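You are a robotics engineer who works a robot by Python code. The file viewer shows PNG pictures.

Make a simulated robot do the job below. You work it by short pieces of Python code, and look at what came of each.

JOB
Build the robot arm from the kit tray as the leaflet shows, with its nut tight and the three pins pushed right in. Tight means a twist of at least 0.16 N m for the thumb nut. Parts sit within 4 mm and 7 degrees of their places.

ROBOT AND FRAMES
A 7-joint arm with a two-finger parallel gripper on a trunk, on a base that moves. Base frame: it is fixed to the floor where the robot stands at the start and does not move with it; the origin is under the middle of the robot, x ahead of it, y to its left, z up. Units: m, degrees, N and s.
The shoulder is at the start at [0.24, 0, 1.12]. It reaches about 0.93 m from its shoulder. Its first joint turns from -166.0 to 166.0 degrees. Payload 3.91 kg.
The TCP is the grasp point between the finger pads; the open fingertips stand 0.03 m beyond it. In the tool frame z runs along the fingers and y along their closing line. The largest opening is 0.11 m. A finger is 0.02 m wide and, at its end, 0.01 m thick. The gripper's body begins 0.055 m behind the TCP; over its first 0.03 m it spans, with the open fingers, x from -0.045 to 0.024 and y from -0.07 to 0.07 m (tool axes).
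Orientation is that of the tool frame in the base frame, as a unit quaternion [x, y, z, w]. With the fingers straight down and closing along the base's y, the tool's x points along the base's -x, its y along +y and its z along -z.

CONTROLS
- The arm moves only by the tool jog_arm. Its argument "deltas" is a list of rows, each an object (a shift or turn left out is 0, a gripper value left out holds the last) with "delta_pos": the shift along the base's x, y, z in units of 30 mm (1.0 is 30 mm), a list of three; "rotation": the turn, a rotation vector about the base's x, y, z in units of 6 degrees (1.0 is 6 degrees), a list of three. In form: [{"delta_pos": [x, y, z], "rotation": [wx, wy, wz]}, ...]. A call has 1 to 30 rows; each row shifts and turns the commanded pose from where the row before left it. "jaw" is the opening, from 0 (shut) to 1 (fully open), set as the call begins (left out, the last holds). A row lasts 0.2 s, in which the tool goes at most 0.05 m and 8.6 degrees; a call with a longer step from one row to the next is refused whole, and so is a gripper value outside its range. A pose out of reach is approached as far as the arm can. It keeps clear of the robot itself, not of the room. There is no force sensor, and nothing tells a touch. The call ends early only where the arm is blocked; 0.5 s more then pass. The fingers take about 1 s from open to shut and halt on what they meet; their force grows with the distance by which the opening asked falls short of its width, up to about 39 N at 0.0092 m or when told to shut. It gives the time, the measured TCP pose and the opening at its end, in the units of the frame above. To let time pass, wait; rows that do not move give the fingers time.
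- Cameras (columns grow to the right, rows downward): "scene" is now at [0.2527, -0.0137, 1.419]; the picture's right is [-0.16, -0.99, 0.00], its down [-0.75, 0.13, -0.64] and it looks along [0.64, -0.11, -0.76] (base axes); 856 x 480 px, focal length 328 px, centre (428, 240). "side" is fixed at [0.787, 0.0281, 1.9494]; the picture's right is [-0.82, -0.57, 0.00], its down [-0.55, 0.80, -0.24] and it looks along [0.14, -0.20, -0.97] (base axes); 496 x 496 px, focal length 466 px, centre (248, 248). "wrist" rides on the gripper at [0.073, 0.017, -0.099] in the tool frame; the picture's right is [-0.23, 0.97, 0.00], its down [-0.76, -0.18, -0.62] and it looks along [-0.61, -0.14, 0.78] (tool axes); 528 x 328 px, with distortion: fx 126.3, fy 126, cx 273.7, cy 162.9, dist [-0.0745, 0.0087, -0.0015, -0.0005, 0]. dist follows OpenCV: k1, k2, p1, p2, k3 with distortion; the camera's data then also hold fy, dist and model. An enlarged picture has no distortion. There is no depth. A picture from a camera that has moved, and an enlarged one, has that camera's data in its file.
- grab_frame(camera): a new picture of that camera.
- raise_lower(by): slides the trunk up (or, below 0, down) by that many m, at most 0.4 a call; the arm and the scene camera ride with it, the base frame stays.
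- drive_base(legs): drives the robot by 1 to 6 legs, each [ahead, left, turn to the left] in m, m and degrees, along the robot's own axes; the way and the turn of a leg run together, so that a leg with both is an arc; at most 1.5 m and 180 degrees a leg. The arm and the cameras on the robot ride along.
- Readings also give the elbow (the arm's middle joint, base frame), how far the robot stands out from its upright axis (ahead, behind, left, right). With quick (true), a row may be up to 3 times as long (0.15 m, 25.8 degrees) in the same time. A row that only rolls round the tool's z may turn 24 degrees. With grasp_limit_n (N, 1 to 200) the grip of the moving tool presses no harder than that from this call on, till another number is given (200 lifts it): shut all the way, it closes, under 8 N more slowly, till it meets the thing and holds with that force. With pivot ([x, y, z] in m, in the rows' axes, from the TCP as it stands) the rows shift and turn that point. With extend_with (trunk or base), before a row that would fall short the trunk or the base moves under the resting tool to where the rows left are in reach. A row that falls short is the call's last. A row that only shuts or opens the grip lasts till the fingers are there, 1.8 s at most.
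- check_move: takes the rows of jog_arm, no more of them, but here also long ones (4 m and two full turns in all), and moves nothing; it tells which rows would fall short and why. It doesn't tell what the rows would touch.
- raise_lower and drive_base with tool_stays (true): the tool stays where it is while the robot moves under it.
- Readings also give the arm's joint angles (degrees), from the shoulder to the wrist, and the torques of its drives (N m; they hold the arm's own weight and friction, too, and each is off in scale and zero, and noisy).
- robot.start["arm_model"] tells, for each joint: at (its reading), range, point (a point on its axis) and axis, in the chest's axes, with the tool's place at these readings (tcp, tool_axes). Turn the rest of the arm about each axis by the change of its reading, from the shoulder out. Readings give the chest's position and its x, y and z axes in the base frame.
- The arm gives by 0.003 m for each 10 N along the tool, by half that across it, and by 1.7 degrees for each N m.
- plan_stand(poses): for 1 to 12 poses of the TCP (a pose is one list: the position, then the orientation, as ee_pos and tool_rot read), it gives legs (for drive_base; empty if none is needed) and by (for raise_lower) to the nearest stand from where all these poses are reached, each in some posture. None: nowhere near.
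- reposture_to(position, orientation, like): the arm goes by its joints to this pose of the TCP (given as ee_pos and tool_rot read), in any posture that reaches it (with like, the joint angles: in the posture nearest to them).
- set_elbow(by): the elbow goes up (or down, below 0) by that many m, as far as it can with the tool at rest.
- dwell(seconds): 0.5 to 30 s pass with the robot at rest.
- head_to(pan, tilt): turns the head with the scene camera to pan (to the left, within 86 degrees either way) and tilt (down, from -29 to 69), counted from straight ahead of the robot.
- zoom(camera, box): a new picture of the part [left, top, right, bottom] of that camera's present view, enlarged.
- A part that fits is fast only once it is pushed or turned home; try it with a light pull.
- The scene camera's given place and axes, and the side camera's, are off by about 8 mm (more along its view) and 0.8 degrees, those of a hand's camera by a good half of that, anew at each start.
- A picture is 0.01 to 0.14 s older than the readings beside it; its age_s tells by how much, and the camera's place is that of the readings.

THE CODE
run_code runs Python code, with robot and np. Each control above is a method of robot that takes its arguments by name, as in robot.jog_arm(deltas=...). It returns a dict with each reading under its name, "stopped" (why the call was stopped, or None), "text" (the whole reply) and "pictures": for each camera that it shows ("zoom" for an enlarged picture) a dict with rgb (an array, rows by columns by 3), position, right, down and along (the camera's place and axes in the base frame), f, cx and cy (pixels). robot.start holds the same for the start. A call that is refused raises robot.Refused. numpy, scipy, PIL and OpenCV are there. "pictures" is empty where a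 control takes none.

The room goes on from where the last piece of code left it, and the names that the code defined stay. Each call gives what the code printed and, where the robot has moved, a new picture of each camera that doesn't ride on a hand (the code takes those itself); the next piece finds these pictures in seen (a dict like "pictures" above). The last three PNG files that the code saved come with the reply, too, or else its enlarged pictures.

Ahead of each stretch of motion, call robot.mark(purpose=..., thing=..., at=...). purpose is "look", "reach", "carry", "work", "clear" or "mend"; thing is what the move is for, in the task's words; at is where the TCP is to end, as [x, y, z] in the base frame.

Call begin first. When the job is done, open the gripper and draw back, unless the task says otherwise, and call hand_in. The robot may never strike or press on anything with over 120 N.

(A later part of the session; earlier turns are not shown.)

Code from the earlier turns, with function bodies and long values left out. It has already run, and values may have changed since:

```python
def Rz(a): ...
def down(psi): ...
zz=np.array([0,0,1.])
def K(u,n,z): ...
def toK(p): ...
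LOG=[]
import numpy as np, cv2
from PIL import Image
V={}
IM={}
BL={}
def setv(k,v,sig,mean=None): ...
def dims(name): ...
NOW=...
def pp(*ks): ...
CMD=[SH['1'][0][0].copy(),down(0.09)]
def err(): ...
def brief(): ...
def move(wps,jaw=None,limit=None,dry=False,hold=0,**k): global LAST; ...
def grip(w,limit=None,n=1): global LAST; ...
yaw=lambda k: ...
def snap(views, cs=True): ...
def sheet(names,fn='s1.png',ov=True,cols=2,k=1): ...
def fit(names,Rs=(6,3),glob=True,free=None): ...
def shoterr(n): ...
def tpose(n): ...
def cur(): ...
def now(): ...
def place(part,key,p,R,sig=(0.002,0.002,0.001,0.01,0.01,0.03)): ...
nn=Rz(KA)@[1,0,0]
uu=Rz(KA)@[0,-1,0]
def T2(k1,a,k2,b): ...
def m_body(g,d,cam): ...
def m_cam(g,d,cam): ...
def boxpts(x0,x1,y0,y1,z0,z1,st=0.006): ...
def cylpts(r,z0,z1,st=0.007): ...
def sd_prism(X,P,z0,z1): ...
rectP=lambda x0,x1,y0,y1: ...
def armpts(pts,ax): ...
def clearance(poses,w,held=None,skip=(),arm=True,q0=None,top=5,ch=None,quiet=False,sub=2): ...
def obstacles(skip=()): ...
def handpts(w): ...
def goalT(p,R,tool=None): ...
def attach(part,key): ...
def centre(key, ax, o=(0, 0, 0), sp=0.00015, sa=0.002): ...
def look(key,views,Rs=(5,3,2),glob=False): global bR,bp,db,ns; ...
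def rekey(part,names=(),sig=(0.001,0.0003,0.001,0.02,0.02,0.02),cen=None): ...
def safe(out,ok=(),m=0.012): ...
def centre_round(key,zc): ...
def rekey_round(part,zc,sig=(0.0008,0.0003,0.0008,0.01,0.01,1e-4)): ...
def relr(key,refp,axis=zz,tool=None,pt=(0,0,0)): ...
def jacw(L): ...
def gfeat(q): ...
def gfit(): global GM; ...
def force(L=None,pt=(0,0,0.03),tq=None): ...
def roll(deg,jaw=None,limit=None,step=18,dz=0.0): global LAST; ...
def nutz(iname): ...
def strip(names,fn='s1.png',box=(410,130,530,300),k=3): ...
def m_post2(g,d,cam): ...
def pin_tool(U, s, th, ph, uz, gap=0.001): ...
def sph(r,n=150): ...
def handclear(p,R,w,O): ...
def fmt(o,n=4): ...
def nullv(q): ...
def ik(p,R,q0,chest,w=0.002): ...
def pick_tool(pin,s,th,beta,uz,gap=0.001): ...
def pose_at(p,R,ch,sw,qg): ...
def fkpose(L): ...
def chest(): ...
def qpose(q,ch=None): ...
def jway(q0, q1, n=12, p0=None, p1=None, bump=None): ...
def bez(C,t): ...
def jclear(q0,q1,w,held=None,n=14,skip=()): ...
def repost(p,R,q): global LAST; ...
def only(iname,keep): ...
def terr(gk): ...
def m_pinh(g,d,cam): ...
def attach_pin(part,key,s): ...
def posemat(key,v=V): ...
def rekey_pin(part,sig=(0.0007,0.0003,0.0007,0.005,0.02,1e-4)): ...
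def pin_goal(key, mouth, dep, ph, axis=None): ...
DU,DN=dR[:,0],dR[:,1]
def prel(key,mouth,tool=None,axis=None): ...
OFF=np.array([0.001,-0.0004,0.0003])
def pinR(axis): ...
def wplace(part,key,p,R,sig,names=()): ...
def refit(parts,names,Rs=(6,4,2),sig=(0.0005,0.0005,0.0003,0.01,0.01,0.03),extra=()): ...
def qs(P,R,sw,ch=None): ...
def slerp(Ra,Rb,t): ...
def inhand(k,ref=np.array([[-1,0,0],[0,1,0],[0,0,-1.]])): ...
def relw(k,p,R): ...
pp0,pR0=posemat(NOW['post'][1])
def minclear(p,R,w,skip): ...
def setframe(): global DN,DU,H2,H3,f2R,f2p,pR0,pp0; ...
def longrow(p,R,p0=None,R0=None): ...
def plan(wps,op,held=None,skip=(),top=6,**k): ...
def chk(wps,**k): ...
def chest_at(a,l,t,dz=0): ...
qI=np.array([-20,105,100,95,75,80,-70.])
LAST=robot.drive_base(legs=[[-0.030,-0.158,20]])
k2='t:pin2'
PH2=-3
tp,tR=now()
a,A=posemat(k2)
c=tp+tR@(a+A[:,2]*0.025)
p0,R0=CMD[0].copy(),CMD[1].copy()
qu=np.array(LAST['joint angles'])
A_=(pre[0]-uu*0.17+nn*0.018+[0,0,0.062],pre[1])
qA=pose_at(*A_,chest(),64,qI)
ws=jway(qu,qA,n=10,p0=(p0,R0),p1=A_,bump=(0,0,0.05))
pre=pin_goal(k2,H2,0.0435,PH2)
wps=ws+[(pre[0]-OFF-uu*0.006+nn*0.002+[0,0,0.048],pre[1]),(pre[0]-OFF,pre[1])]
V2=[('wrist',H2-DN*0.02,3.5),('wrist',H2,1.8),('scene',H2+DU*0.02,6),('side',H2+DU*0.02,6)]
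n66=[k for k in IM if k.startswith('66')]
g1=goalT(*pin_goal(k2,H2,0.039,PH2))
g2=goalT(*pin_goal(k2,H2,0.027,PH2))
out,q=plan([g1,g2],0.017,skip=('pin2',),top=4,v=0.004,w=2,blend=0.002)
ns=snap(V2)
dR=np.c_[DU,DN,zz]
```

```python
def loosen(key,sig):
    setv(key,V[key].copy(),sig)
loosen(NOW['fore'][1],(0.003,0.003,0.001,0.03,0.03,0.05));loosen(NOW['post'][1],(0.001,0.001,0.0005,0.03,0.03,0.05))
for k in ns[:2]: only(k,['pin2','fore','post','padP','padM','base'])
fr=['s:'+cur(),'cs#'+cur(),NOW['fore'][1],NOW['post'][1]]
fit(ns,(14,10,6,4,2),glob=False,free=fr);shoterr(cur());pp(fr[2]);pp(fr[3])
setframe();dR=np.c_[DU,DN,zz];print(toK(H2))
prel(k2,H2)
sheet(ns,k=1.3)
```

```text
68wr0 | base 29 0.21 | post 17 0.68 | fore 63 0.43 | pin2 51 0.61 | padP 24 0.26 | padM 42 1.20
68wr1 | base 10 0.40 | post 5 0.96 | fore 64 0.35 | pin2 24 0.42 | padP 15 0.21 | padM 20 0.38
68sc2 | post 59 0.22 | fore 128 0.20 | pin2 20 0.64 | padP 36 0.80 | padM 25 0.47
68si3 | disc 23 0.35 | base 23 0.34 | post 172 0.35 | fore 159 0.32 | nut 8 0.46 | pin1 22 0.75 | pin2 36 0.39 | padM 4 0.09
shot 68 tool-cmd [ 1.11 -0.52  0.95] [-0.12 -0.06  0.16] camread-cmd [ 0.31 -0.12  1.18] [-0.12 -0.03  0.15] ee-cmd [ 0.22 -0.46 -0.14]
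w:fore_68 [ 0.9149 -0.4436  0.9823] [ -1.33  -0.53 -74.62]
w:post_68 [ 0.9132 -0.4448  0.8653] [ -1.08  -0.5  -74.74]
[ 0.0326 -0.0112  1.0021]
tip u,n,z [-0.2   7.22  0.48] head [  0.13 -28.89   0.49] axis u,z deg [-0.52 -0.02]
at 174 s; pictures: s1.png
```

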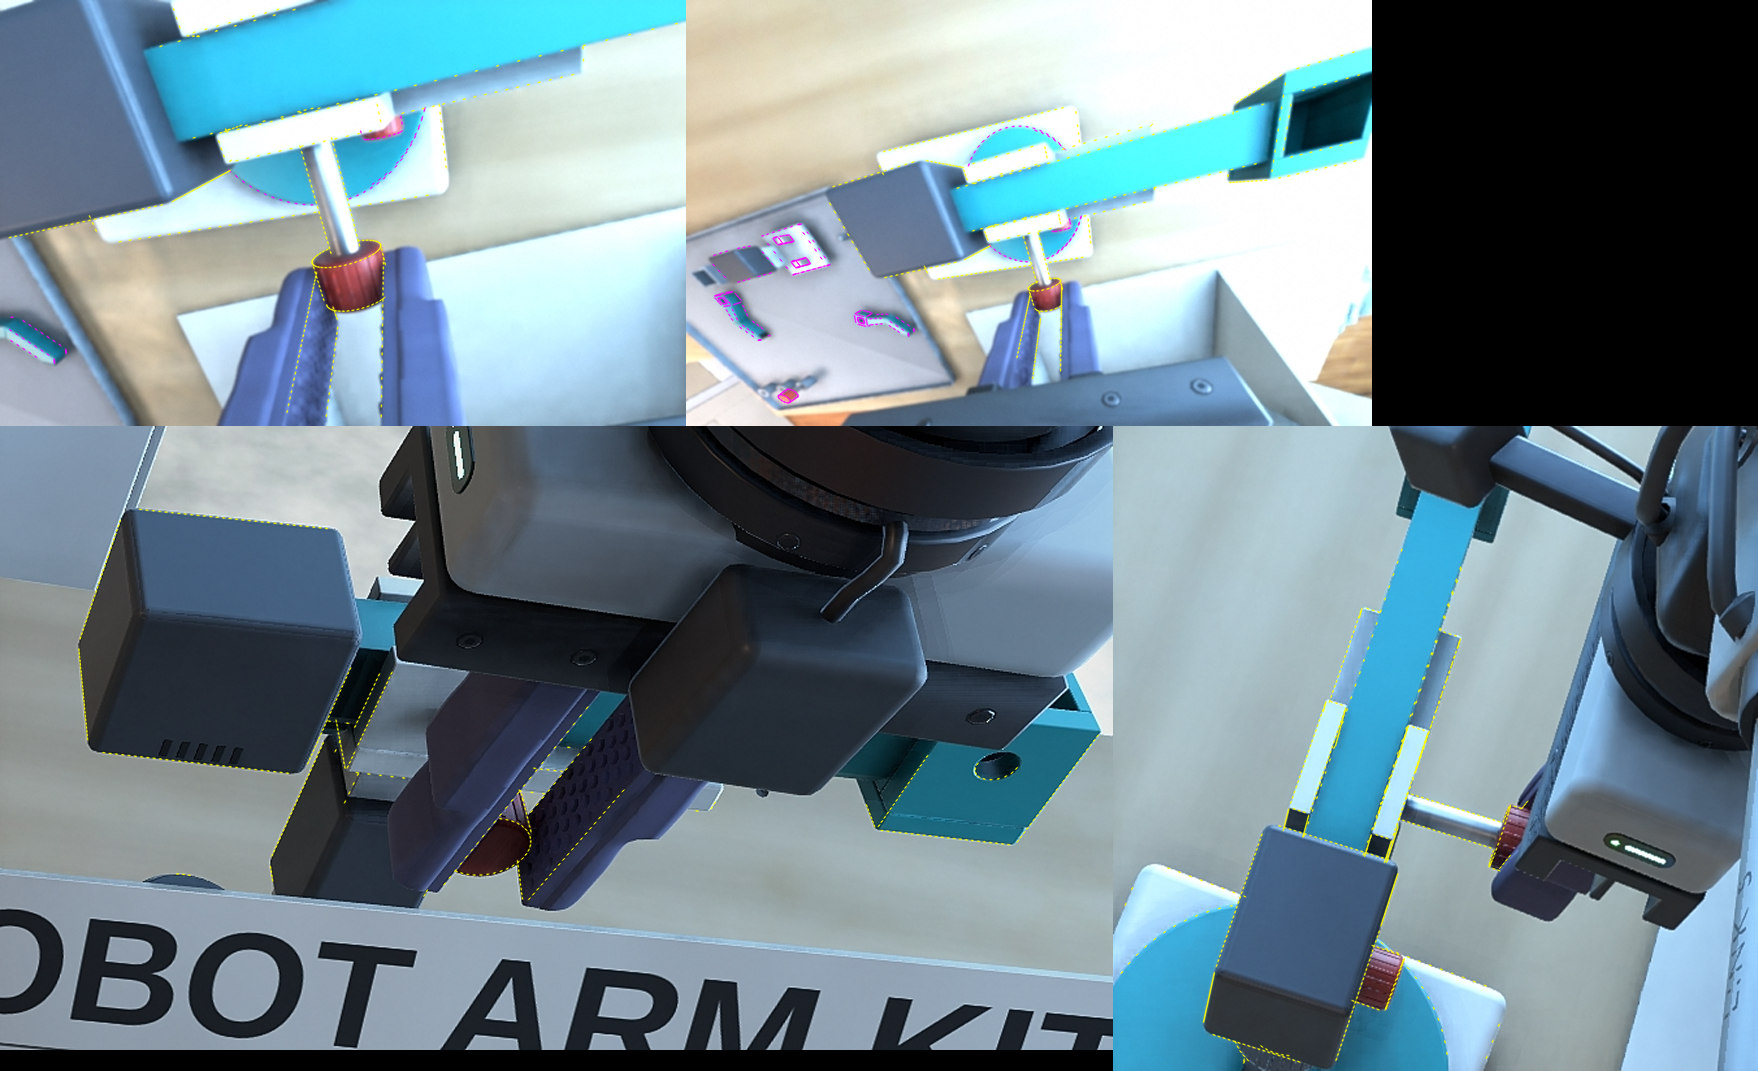

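```python
AX=Rz(0.3)@pR0[:,1];print(AX@dR)
Hm=H2+DU*0.0004
g1=goalT(*pin_goal(k2,Hm,0.026,PH2,axis=AX));g2=goalT(*pin_goal(k2,Hm,0.014,PH2,axis=AX))
print((dR.T@(g1[0]-CMD[0])*1000).round(2),(dR.T@(g2[0]-CMD[0])*1000).round(2))
move([g1,g2],v=0.004,w=1,blend=0.002)
force()
def lookasm(views,parts=('post','fore'),keep=('pin2','fore','post','padP','padM','base'),extra=(),Rs=(12,8,5,3,2),nw=2):
    global ns,dR
    ns=snap(views)
    for k in ns[:nw]: only(k,list(keep))
    fr=['s:'+cur(),'cs#'+cur()]+list(extra)
    for part in parts:
        key='w:%s_%s'%(part,cur());wplace(part,key,*posemat(NOW[part][1]),(0.001,0.001,0.0005,0.03,0.03,0.05) if part=='post' else (0.003,0.003,0.001,0.03,0.03,0.05),ns);fr.append(key)
    fit(ns,Rs,glob=False,free=fr);shoterr(cur())
    for part in parts:pp(NOW[part][1])
    setframe();dR=np.c_[DU,DN,zz]
lookasm(V2);print(toK(H2))
prel(k2,H2)
sheet(ns,k=1.0)
```

```text
[-0.0051  0.9998 -0.0188]
[0.37 3.34 0.3 ] [ 0.31 15.34  0.07]
t 175.4 stop None ee [0.8722, -0.4582, 1.0271] err [ 1.2 -1.9  1.1] [ 0.1  -0.2   0.05] w 0.0168 
  q [-7.6, 108.2, 87.8, 103.8, 79.6, 89.3, -78.3] tq [1.09, 18.27, -10.48, -2.88, 0.38, -0.09, 0.03] elbow [0.6551, -0.1718, 1.2359] chest z 1.1205
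force by hand u,n,z [0.1 0.4 0.7] j7 0.11
69wr0 | base 12 0.43 | post 10 0.89 | fore 74 0.30 | pin2 43 0.86 | padP 26 0.37 | padM 47 1.30
69wr1 | base 25 0.32 | post 13 0.79 | fore 112 0.43 | pin2 21 0.40 | padP 15 0.21 | padM 22 0.58
69sc2 | post 99 0.26 | fore 191 0.16 | pin2 21 0.55 | padP 37 0.78 | padM 25 0.21
69si3 | disc 23 0.26 | base 23 0.37 | post 158 0.25 | fore 157 0.27 | nut 8 0.41 | pin1 22 0.96 | pin2 28 0.63
shot 69 tool-cmd [ 0.66 -1.13  1.77] [ 0.02 -0.13  0.08] camread-cmd [ 0.83 -1.07  2.29] [ 0.02 -0.11  0.07] ee-cmd [ 1.24 -1.9   1.09]
w:post_69 [ 0.9135 -0.4448  0.8657] [ -0.87  -0.31 -74.59]
w:fore_69 [ 0.9148 -0.4437  0.9826] [ -1.5   -0.19 -74.57]
[ 0.0332 -0.0113  1.0025]
tip u,n,z [ 0.24 21.74  0.1 ] head [  0.28 -14.37   0.71] axis u,z deg [-0.07 -0.98]
at 175 s; pictures: scene, side, s1.png
```

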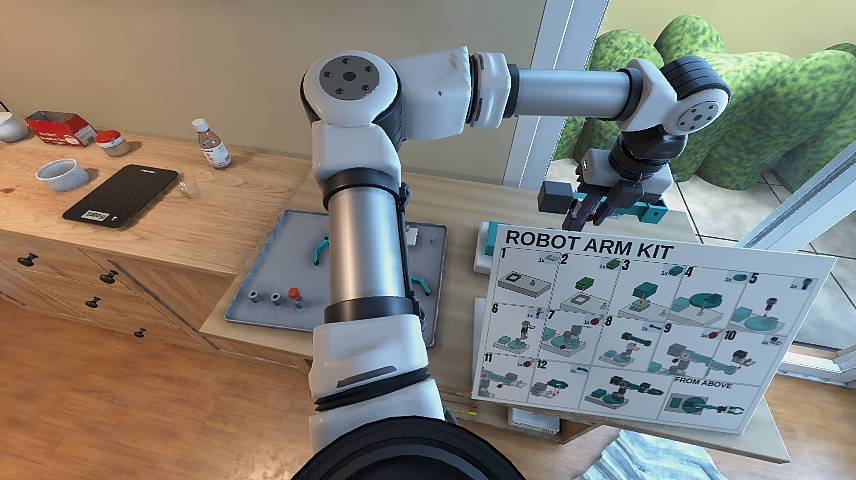

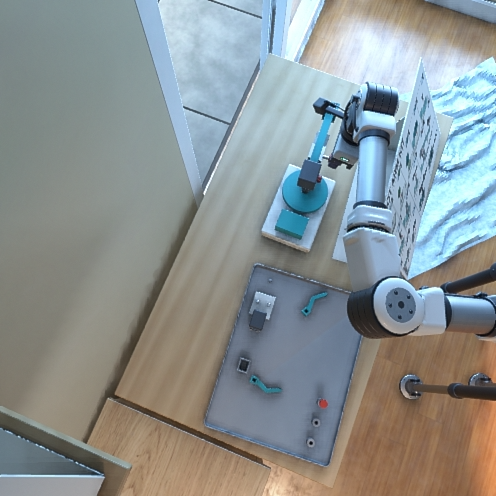

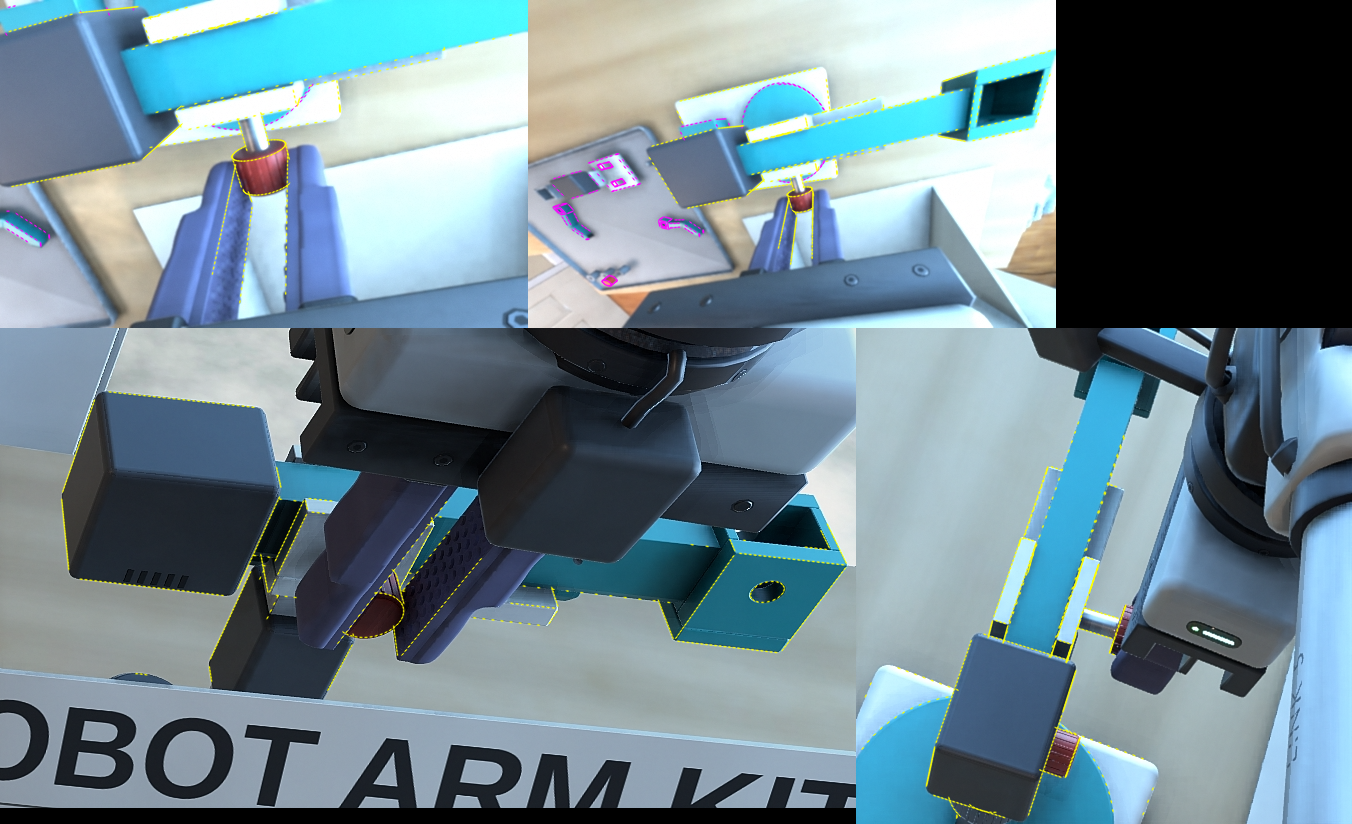

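```python
Hm=H2-zz*0.0005
g1=goalT(*pin_goal(k2,Hm,0.012,PH2,axis=AX));g2=goalT(*pin_goal(k2,Hm,-0.001,PH2,axis=AX))
print((dR.T@(g1[0]-CMD[0])*1000).round(2),(dR.T@(g2[0]-CMD[0])*1000).round(2))
out,q=plan([g1,g2],0.017,skip=('pin2',),top=4,v=0.004,w=1,blend=0.002)
move([g1,g2],v=0.004,w=1,blend=0.002)
force()
V2b=[('wrist',H2+DN*0.008,4),('wrist',H2,1.8),('scene',H2+DU*0.02,6),('side',H2+DU*0.02,6)]
lookasm(V2b);print(toK(H2))
prel(k2,H2)
sheet(ns,ov=False,k=1.3)
```

```text
[-0.28  2.42 -0.95] [-0.31 15.42 -1.2 ]
4 rows; every row is in reach
clear: finger-post 1.6 @4 | finger-fore 5.2 @4 | bump-leaflet 51.6 @0 | rail-fore 57.7 @4 | joint margin 16 q [ -7. 106.  88. 101.  81.  90. -76.]
t 176.5 stop None ee [0.8843, -0.4536, 1.0264] err [-1.4 -1.7  1.6] [-0.01 -0.19  0.07] w 0.0168 
  q [-7.0, 107.8, 88.5, 101.0, 80.0, 89.3, -76.0] tq [0.43, 18.65, -9.41, -3.49, 0.67, -0.08, -0.02] elbow [0.6577, -0.1735, 1.2319] chest z 1.1205
force by hand u,n,z [ 0.4  2.  -1.1] j7 0.06
70wr0 | post 55 0.44 | fore 106 0.32 | pin2 13 1.46 | padP 19 0.29 | padM 38 1.44
70wr1 | base 6 0.43 | post 17 0.59 | fore 104 0.46 | pin2 7 0.76 | padP 14 0.21 | padM 24 0.59
70sc2 | post 122 0.30 | fore 242 0.17 | pin2 21 0.54 | padP 37 0.55 | padM 25 0.56
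70si3 | disc 25 0.33 | base 22 0.42 | post 135 0.31 | fore 128 0.27 | nut 5 0.39 | pin1 27 0.83 | pin2 12 1.72
shot 70 tool-cmd [-0.16 -1.13  2.57] [ 0.07 -0.19 -0.01] camread-cmd [-0.22 -0.68  2.66] [ 0.08 -0.16  0.  ] ee-cmd [-1.44 -1.7   1.59]
w:post_70 [ 0.9133 -0.4447  0.8659] [ -1.29  -0.25 -74.39]
w:fore_70 [ 0.9155 -0.4435  0.9827] [ -1.61  -0.21 -74.55]
[ 0.0332 -0.0104  1.0028]
tip u,n,z [-0.11 35.49 -0.56] head [-0.2  -0.62  0.07] axis u,z deg [ 0.14 -1.01]
at 176 s; pictures: scene, side, s1.png
```

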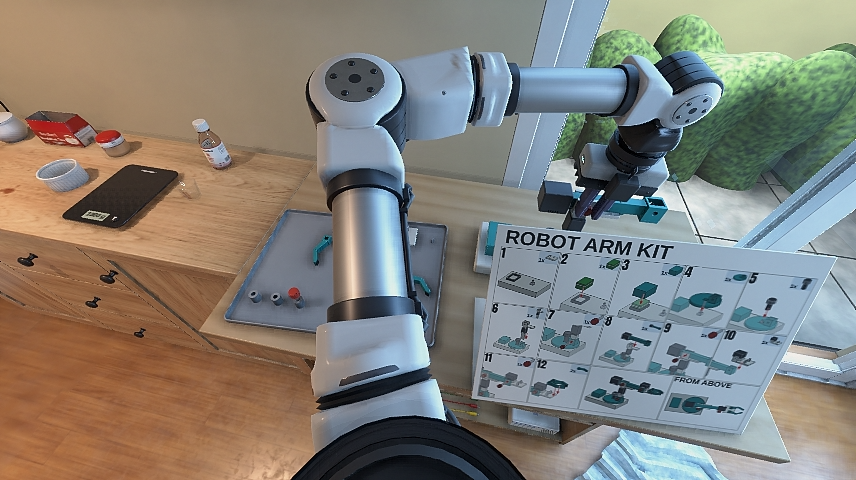

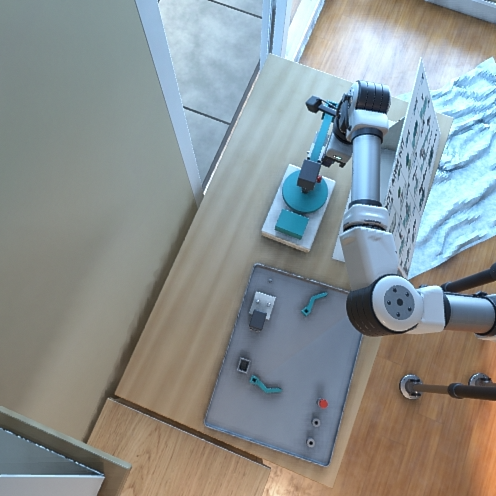

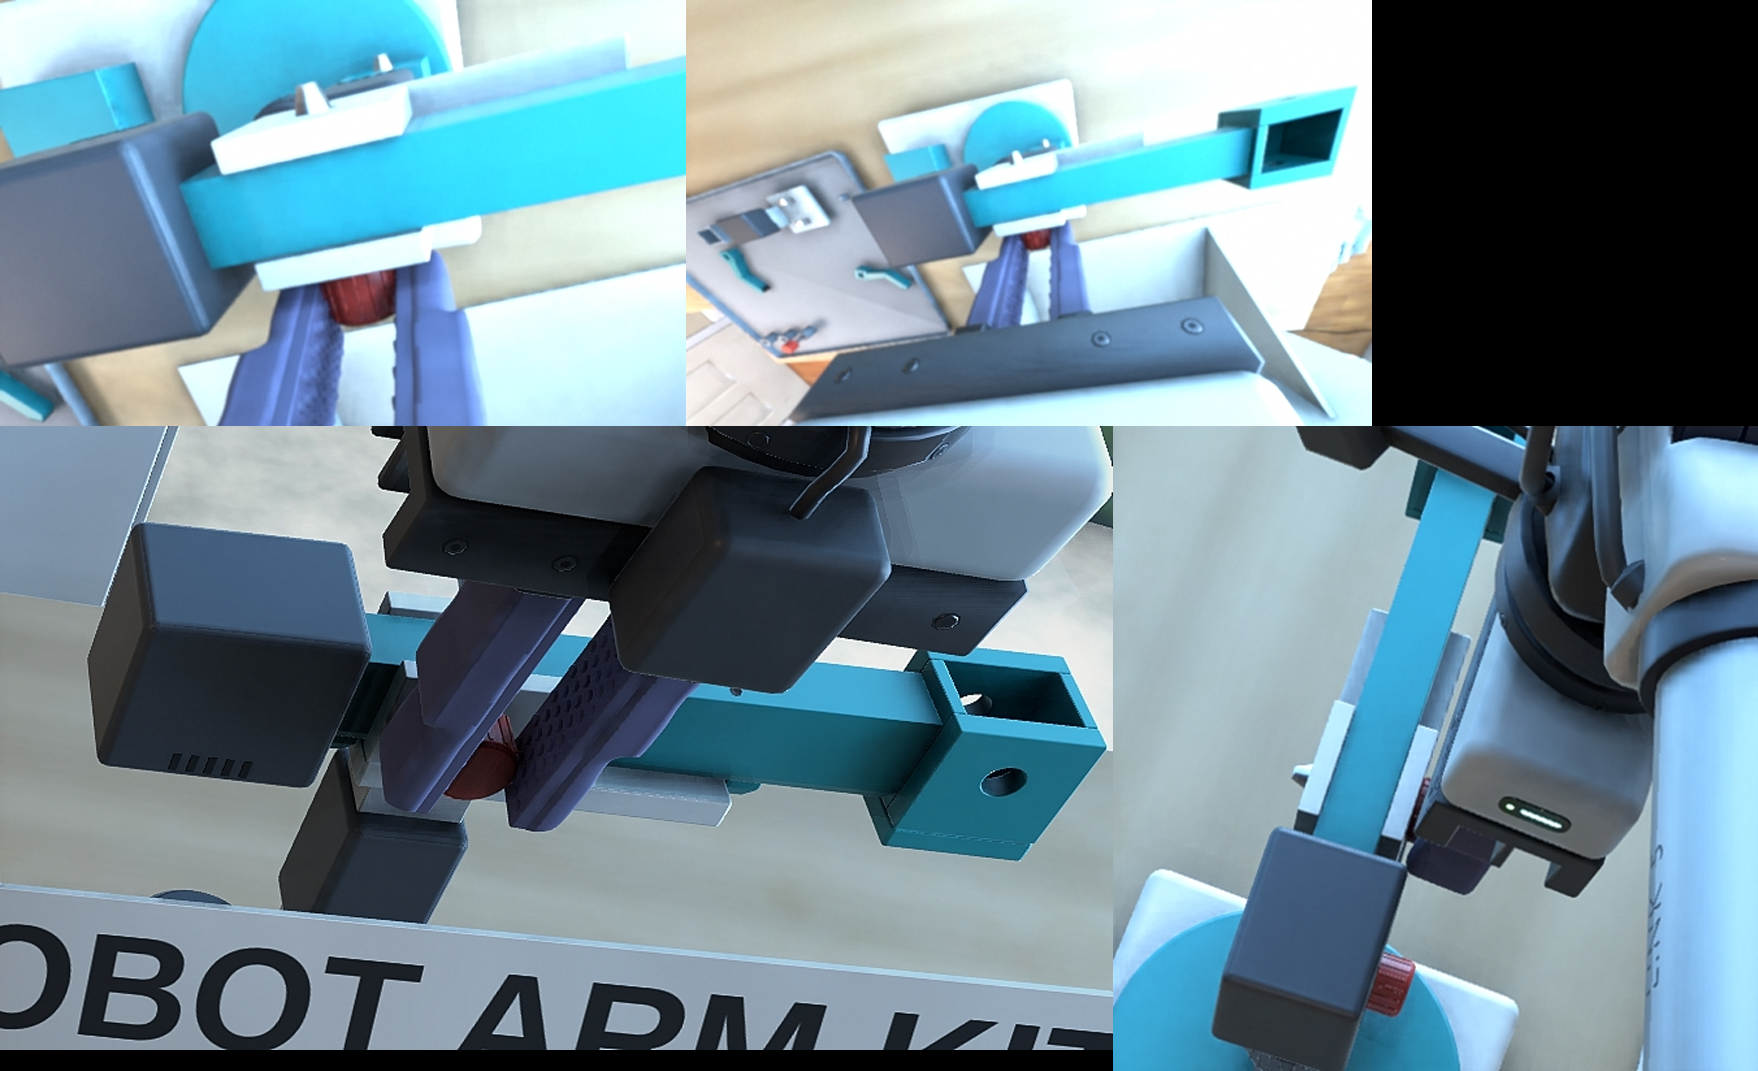

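```python
move([(CMD[0]+AX*0.0012-zz*0.0002,CMD[1])],v=0.002,w=1)
force()
lookasm(V2b+[('side',H2,12),('wrist',H2+DN*0.03,6)]);print(toK(H2))
prel(k2,H2)
sheet(ns[4:],ov=False,k=1.5)
```

```text
t 177.3 stop None ee [0.8872, -0.4534, 1.026] err [ 0.3 -1.8  1.4] [-0.02 -0.08 -0.04] w 0.0168 
  q [-7.0, 107.7, 88.5, 100.7, 79.9, 89.4, -75.7] tq [-0.16, 19.6, -10.13, -3.88, 1.26, -0.18, -0.07] elbow [0.6557, -0.171, 1.2286] chest z 1.1205
force by hand u,n,z [1.4 3.8 0.6] j7 0.01
71wr0 | post 70 0.42 | fore 111 0.30 | pin2 13 1.51 | padP 19 0.32 | padM 38 1.40
71wr1 | base 19 0.40 | post 32 0.46 | fore 112 0.44 | pin2 8 0.38 | padP 15 0.29 | padM 23 0.57
71sc2 | post 121 0.28 | fore 242 0.15 | pin2 21 0.44 | padP 37 0.64 | padM 25 0.44
71si3 | disc 45 0.74 | base 22 0.42 | post 114 0.30 | fore 119 0.19 | nut 12 0.40 | pin1 40 0.66
71si4 | disc 33 0.46 | base 3 0.55 | post 189 0.41 | fore 98 0.34 | pin1 15 1.60
71wr5 | cov 31 0.23 | disc 56 0.57 | base 7 0.37 | post 71 0.63 | fore 55 0.68 | nut 15 0.88
shot 71 tool-cmd [-0.38 -0.64  2.64] [ 0.04 -0.06 -0.12] camread-cmd [ 0.14 -0.48  3.04] [ 0.03  0.04 -0.06] ee-cmd [ 0.31 -1.82  1.41]
w:post_71 [ 0.913  -0.4448  0.8659] [ -1.91  -0.45 -74.31]
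w:fore_71 [ 0.9163 -0.4429  0.9828] [ -2.26  -0.44 -74.53]
[ 0.0327 -0.0093  1.003 ]
tip u,n,z [-0.06 35.4  -1.05] head [-0.27 -0.71 -0.33] axis u,z deg [ 0.34 -1.14]
at 177 s; pictures: scene, side, s1.png
```

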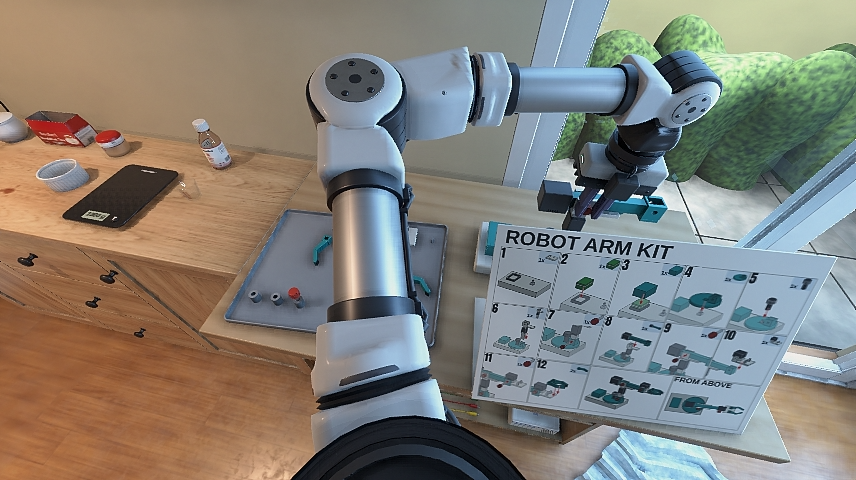

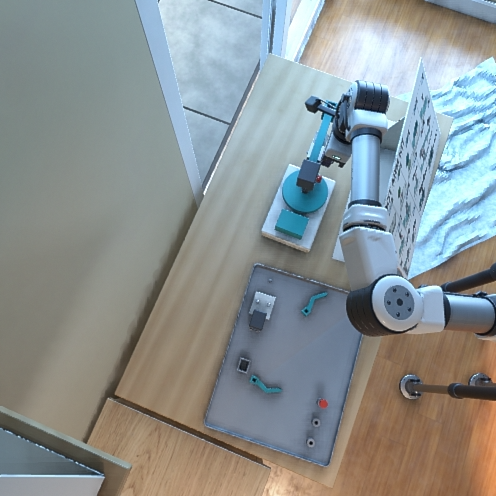

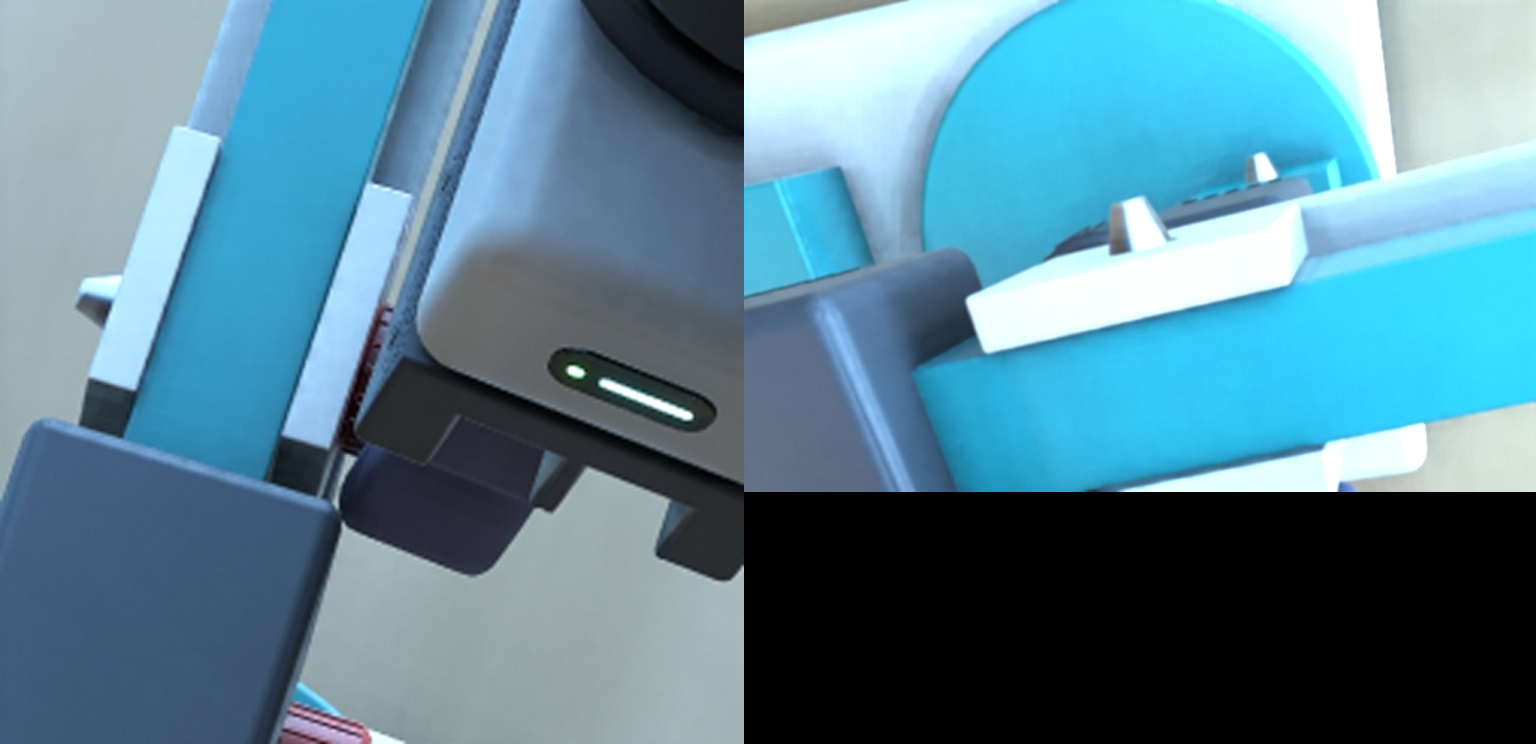

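```python
tp,tR=tpose(cur());a,A=posemat(k2)
robot.mark(purpose='clear',thing='pin 2',at=[float(x) for x in CMD[0]-DN*0.015+zz*0.05])
grip(0.0235)
force()
R_=np.c_[np.cross(zz,-DN),zz,-DN]
place('pin2','w:pin2b',H2-DN*0.003+DN*dims('pinh').z0,R_,(0.002,0.003,0.001,0.02,0.005,0.02))
lookasm(V2b+[('side',H2,12)],extra=['w:pin2b']);print(toK(H2))
def headgap(key,H):
    a,A=posemat(key);print('head-mouth u,n,z',(dR.T@(a+A[:,2]*dims('pinh').z0-H)*1000).round(2))
headgap('w:pin2b',H2)
wp_,wR=posemat('w:wr');wy=yaw('w:wr')
WX,WZ=0.014,0.065
PW1=wp_+wR@[WX,0,WZ];RW1=down(wy)
p0,R0=CMD[0].copy(),CMD[1].copy()
wps=[(p0-DN*0.008+zz*0.004,R0),(p0-DN*0.016+zz*0.05,R0),(K(-0.10,-0.04,1.08),slerp(R0,RW1,0.3)),(PW1-OFF+uu*0.05+[0,0,0.11],slerp(R0,RW1,0.9)),(PW1-OFF+[0,0,0.05],RW1),(PW1-OFF,RW1)]
out,q=plan(wps[:2],0.0235,top=8,v=0.025,w=7,blend=0.004)
sheet(ns,ov=False)
```

```text
t 178.0 stop None ee [0.8858, -0.4518, 1.0268] err [-1.1 -0.2  2.2] [-0.03  0.04 -0.15] w 0.0236 
  q [-6.9, 107.7, 88.5, 100.5, 79.8, 89.5, -75.5] tq [0.39, 19.57, -9.85, -2.6, 0.69, -0.31, -0.11] elbow [0.6557, -0.171, 1.2286] chest z 1.1205
force by hand u,n,z [ 1.2  1.5 -0.3] j7 -0.03
72wr0 | post 62 0.47 | fore 108 0.53 | pin2 29 0.44 | padP 19 0.46 | padM 43 0.99
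72wr1 | base 18 0.19 | post 40 0.50 | fore 121 0.46 | pin2 14 0.51 | padP 12 0.22 | padM 22 0.52
72sc2 | post 101 0.37 | fore 177 0.55 | pin2 35 0.47 | padP 36 0.60 | padM 26 0.54
72si3 | disc 24 0.16 | base 23 0.44 | post 98 0.27 | fore 121 0.43 | nut 4 0.43 | pin1 24 1.10 | pin2 3 0.70
72si4 | base 3 1.59 | post 153 0.35 | fore 112 0.72 | pin1 8 0.12 | pin2 3 0.64
shot 72 tool-cmd [ 0.24 -0.05  2.97] [-0.01  0.1  -0.07] camread-cmd [0.39 0.29 2.85] [-0.    0.11 -0.08] ee-cmd [-1.09 -0.22  2.21]
w:post_72 [ 0.913  -0.4446  0.8657] [ -0.98  -0.07 -74.55]
w:fore_72 [ 0.9143 -0.4433  0.9827] [ -1.37  -0.53 -74.92]
[ 0.0334 -0.0114  1.0025]
head-mouth u,n,z [-0.11 -2.1  -0.36]
3 rows; every row is in reach
clear: finger-post 0.2 @0 | finger-pin2 1.1 @0.5 | finger-fore 2.5 @0 | rail-fore 57.5 @0 | bump-leaflet 59.9 @1.5 | rail-post 64.0 @0 | rail-pin2 68.2 @0 | rail-leaflet 81.4 @1.5 | joint margin 14 q [ -8. 110.  83. 101.  77.  94. -77.]
at 178 s; pictures: scene, side, s1.png
```

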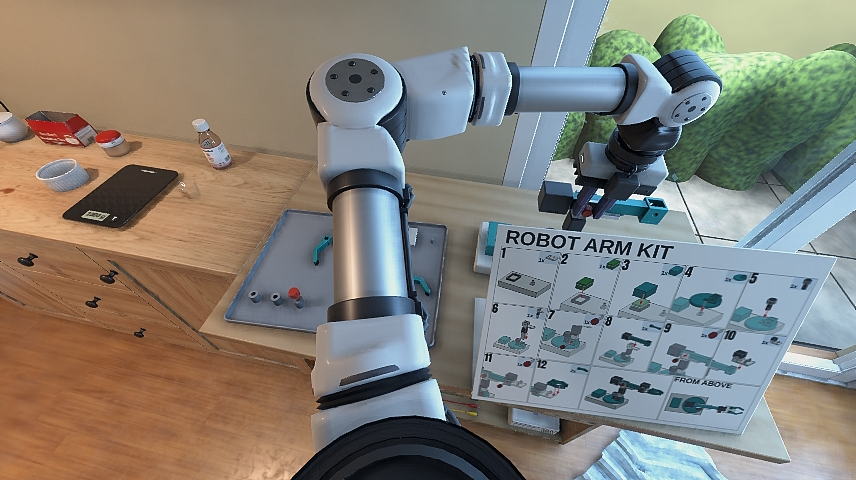

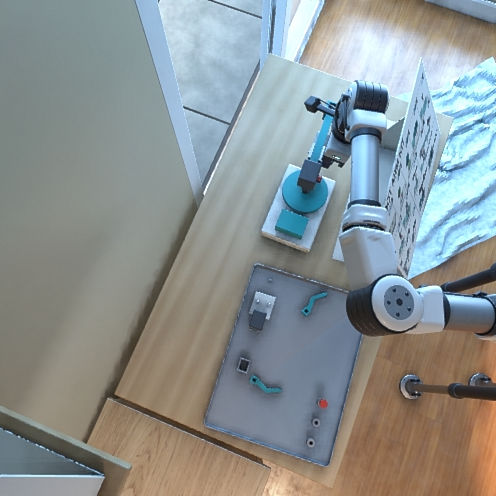

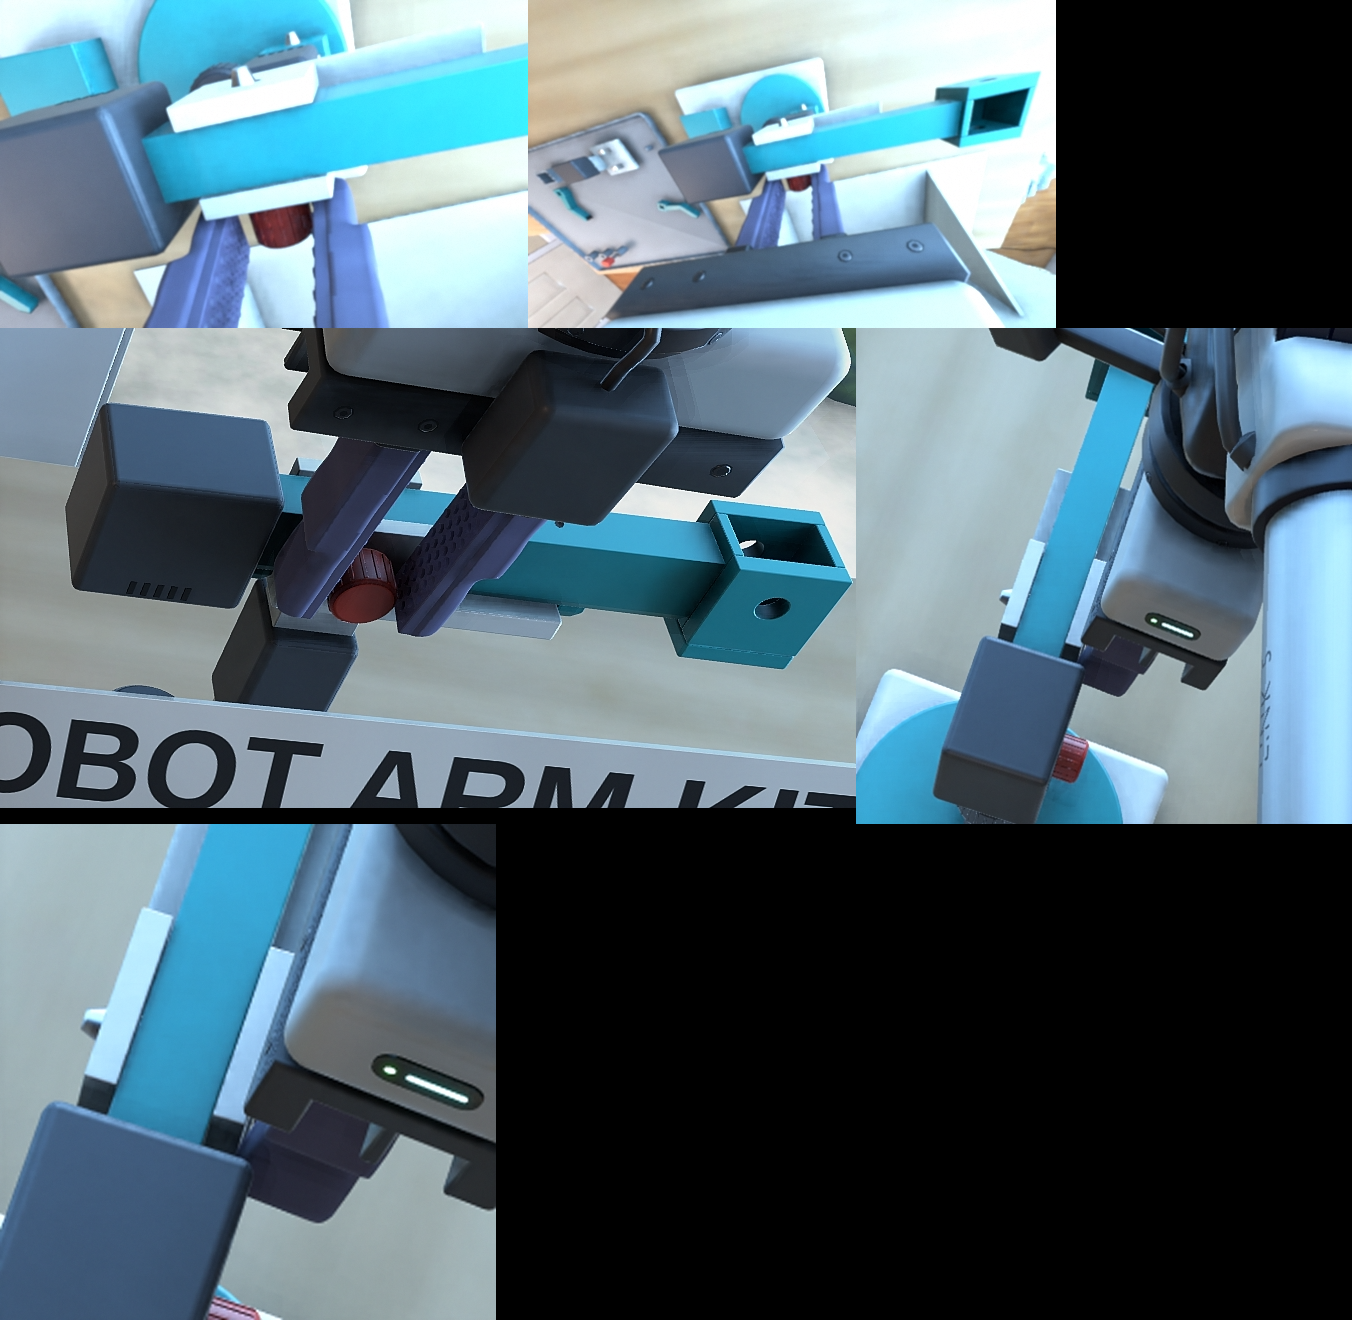

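```python
nx=snap([('wrist',H2+DN*0.03,6),('scene',H2-DN*0.005,14),('wrist',H2-DN*0.005,6)])
a=IM['71si4']['rgb'][130:290,20:180];b=IM['72si4']['rgb'][130:290,50:210]
c=IM['71wr5']['rgb'];d=IM[nx[0]]['rgb']
r1=np.hstack([cv2.resize(np.ascontiguousarray(x),(528,528),interpolation=cv2.INTER_CUBIC) for x in(a,b)])
r2=np.hstack([c,d])
r3=np.hstack([cv2.resize(np.ascontiguousarray(IM[nx[1]]['rgb'][:, 164:692]),(528,480)),np.pad(IM[nx[2]]['rgb'],((0,152),(0,0),(0,0)))])
Image.fromarray(np.vstack([r1,r2,r3])).save('s1.png')
```

```text
at 178 s; pictures: s1.png
```

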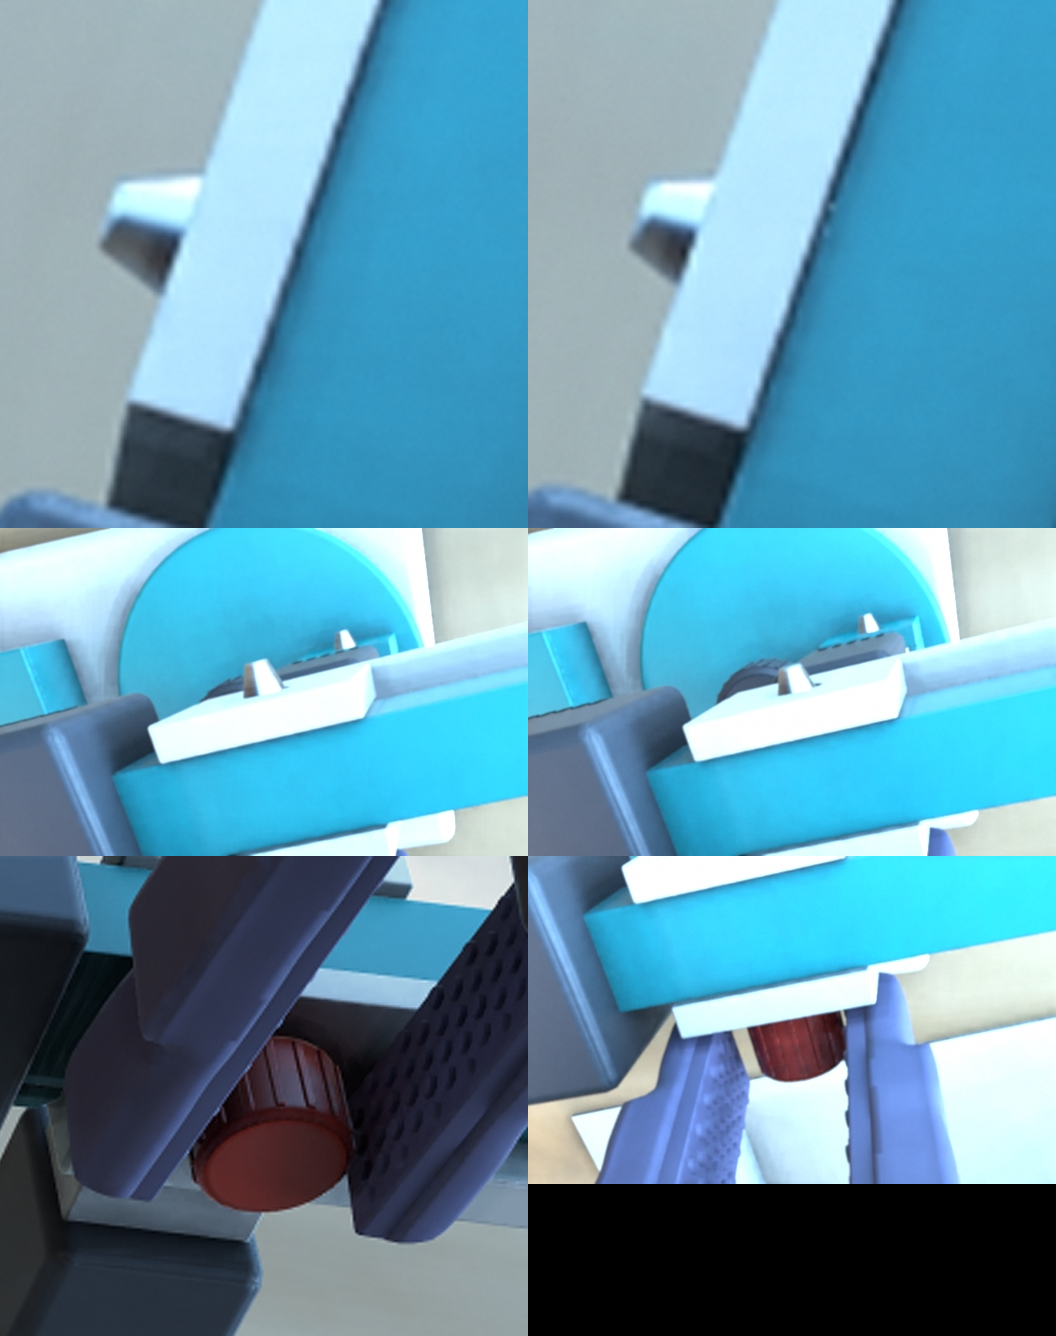

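```python
robot.mark(purpose='mend',thing='pin 2',at=[float(x) for x in CMD[0]-DN*0.0195])
p0,R0=CMD[0].copy(),CMD[1].copy()
def steps(ds,jaw=None,limit=None):
    # small straight rows (metres)
    global LAST
    a={} if jaw is None else dict(jaw=float(jaw/0.11))
    if limit is not None:a['grasp_limit_n']=limit
    rows=[dict(delta_pos=[float(x) for x in np.array(d)/0.03]) for d in ds]
    LAST=robot.jog_arm(deltas=rows,**a);CMD[0]=CMD[0]+np.sum(ds,0);LOG.append((CMD[0].copy(),CMD[1].copy(),{k:v for k,v in LAST.items() if k!='pictures'}));brief()
steps([-DN*d for d in(0.001,0.0015,0.002,0.005,0.006,0.004)])
force()
place('pin2','w:pin2c',H2-DN*0.0035+DN*dims('pinh').z0,R_,(0.002,0.003,0.001,0.02,0.005,0.02))
lookasm(V2b+[('side',H2,12)],extra=['w:pin2c']);print(toK(H2));headgap('w:pin2c',H2)
tp,tR=tpose(cur());a,A=posemat('w:pin2c');Eh=a+A[:,2]*dims('pinh').h;edge=tp+tR@[0.0102,0,0.03]
print('fingertip edge - head end',(dR.T@(edge-Eh)*1000).round(2))
sheet(ns)
```

```text
t 179.7 stop None ee [0.8684, -0.4568, 1.0267] err [ 0.3 -0.   2.1] [-0.02 -0.08 -0.04] w 0.0236 
  q [-8.0, 108.3, 87.7, 104.4, 79.3, 89.2, -78.4] tq [1.3, 17.37, -9.57, -2.61, 0.25, -0.17, 0.01] elbow [0.6513, -0.1683, 1.2309] chest z 1.1205
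force by hand u,n,z [ 0.3  0.2 -1.7] j7 0.09
74wr0 | base 17 0.66 | post 25 1.06 | fore 108 0.85 | pin2 21 0.44 | padP 10 0.56 | padM 22 1.16
74wr1 | base 11 0.50 | post 14 1.29 | fore 86 0.59 | pin2 11 0.56 | padP 15 0.15 | padM 25 0.59
74sc2 | post 97 0.34 | fore 147 1.00 | pin2 18 0.31 | padP 40 1.19 | padM 26 0.51
74si3 | disc 25 0.14 | base 24 0.42 | post 148 0.22 | fore 143 0.40 | nut 5 0.62 | pin1 21 1.12 | pin2 41 0.74
74si4 | base 3 1.63 | post 247 0.51 | fore 121 0.54 | pin1 5 0.07 | pin2 76 1.28
shot 74 tool-cmd [-0.01  0.1   3.55] [ 0.02 -0.08 -0.14] camread-cmd [ 0.5  -0.15  3.35] [ 0.05 -0.05 -0.1 ] ee-cmd [ 0.3  -0.02  2.11]
w:post_74 [ 0.9132 -0.4447  0.8656] [  0.33  -0.13 -74.66]
w:fore_74 [ 0.9114 -0.4446  0.9835] [ -1.22  -1.59 -74.84]
[ 0.0335 -0.0144  1.002 ]
head-mouth u,n,z [-0.08 -1.89 -0.74]
fingertip edge - head end [-1.39 -1.87 -1.39]
at 180 s; pictures: scene, side, s1.png
```

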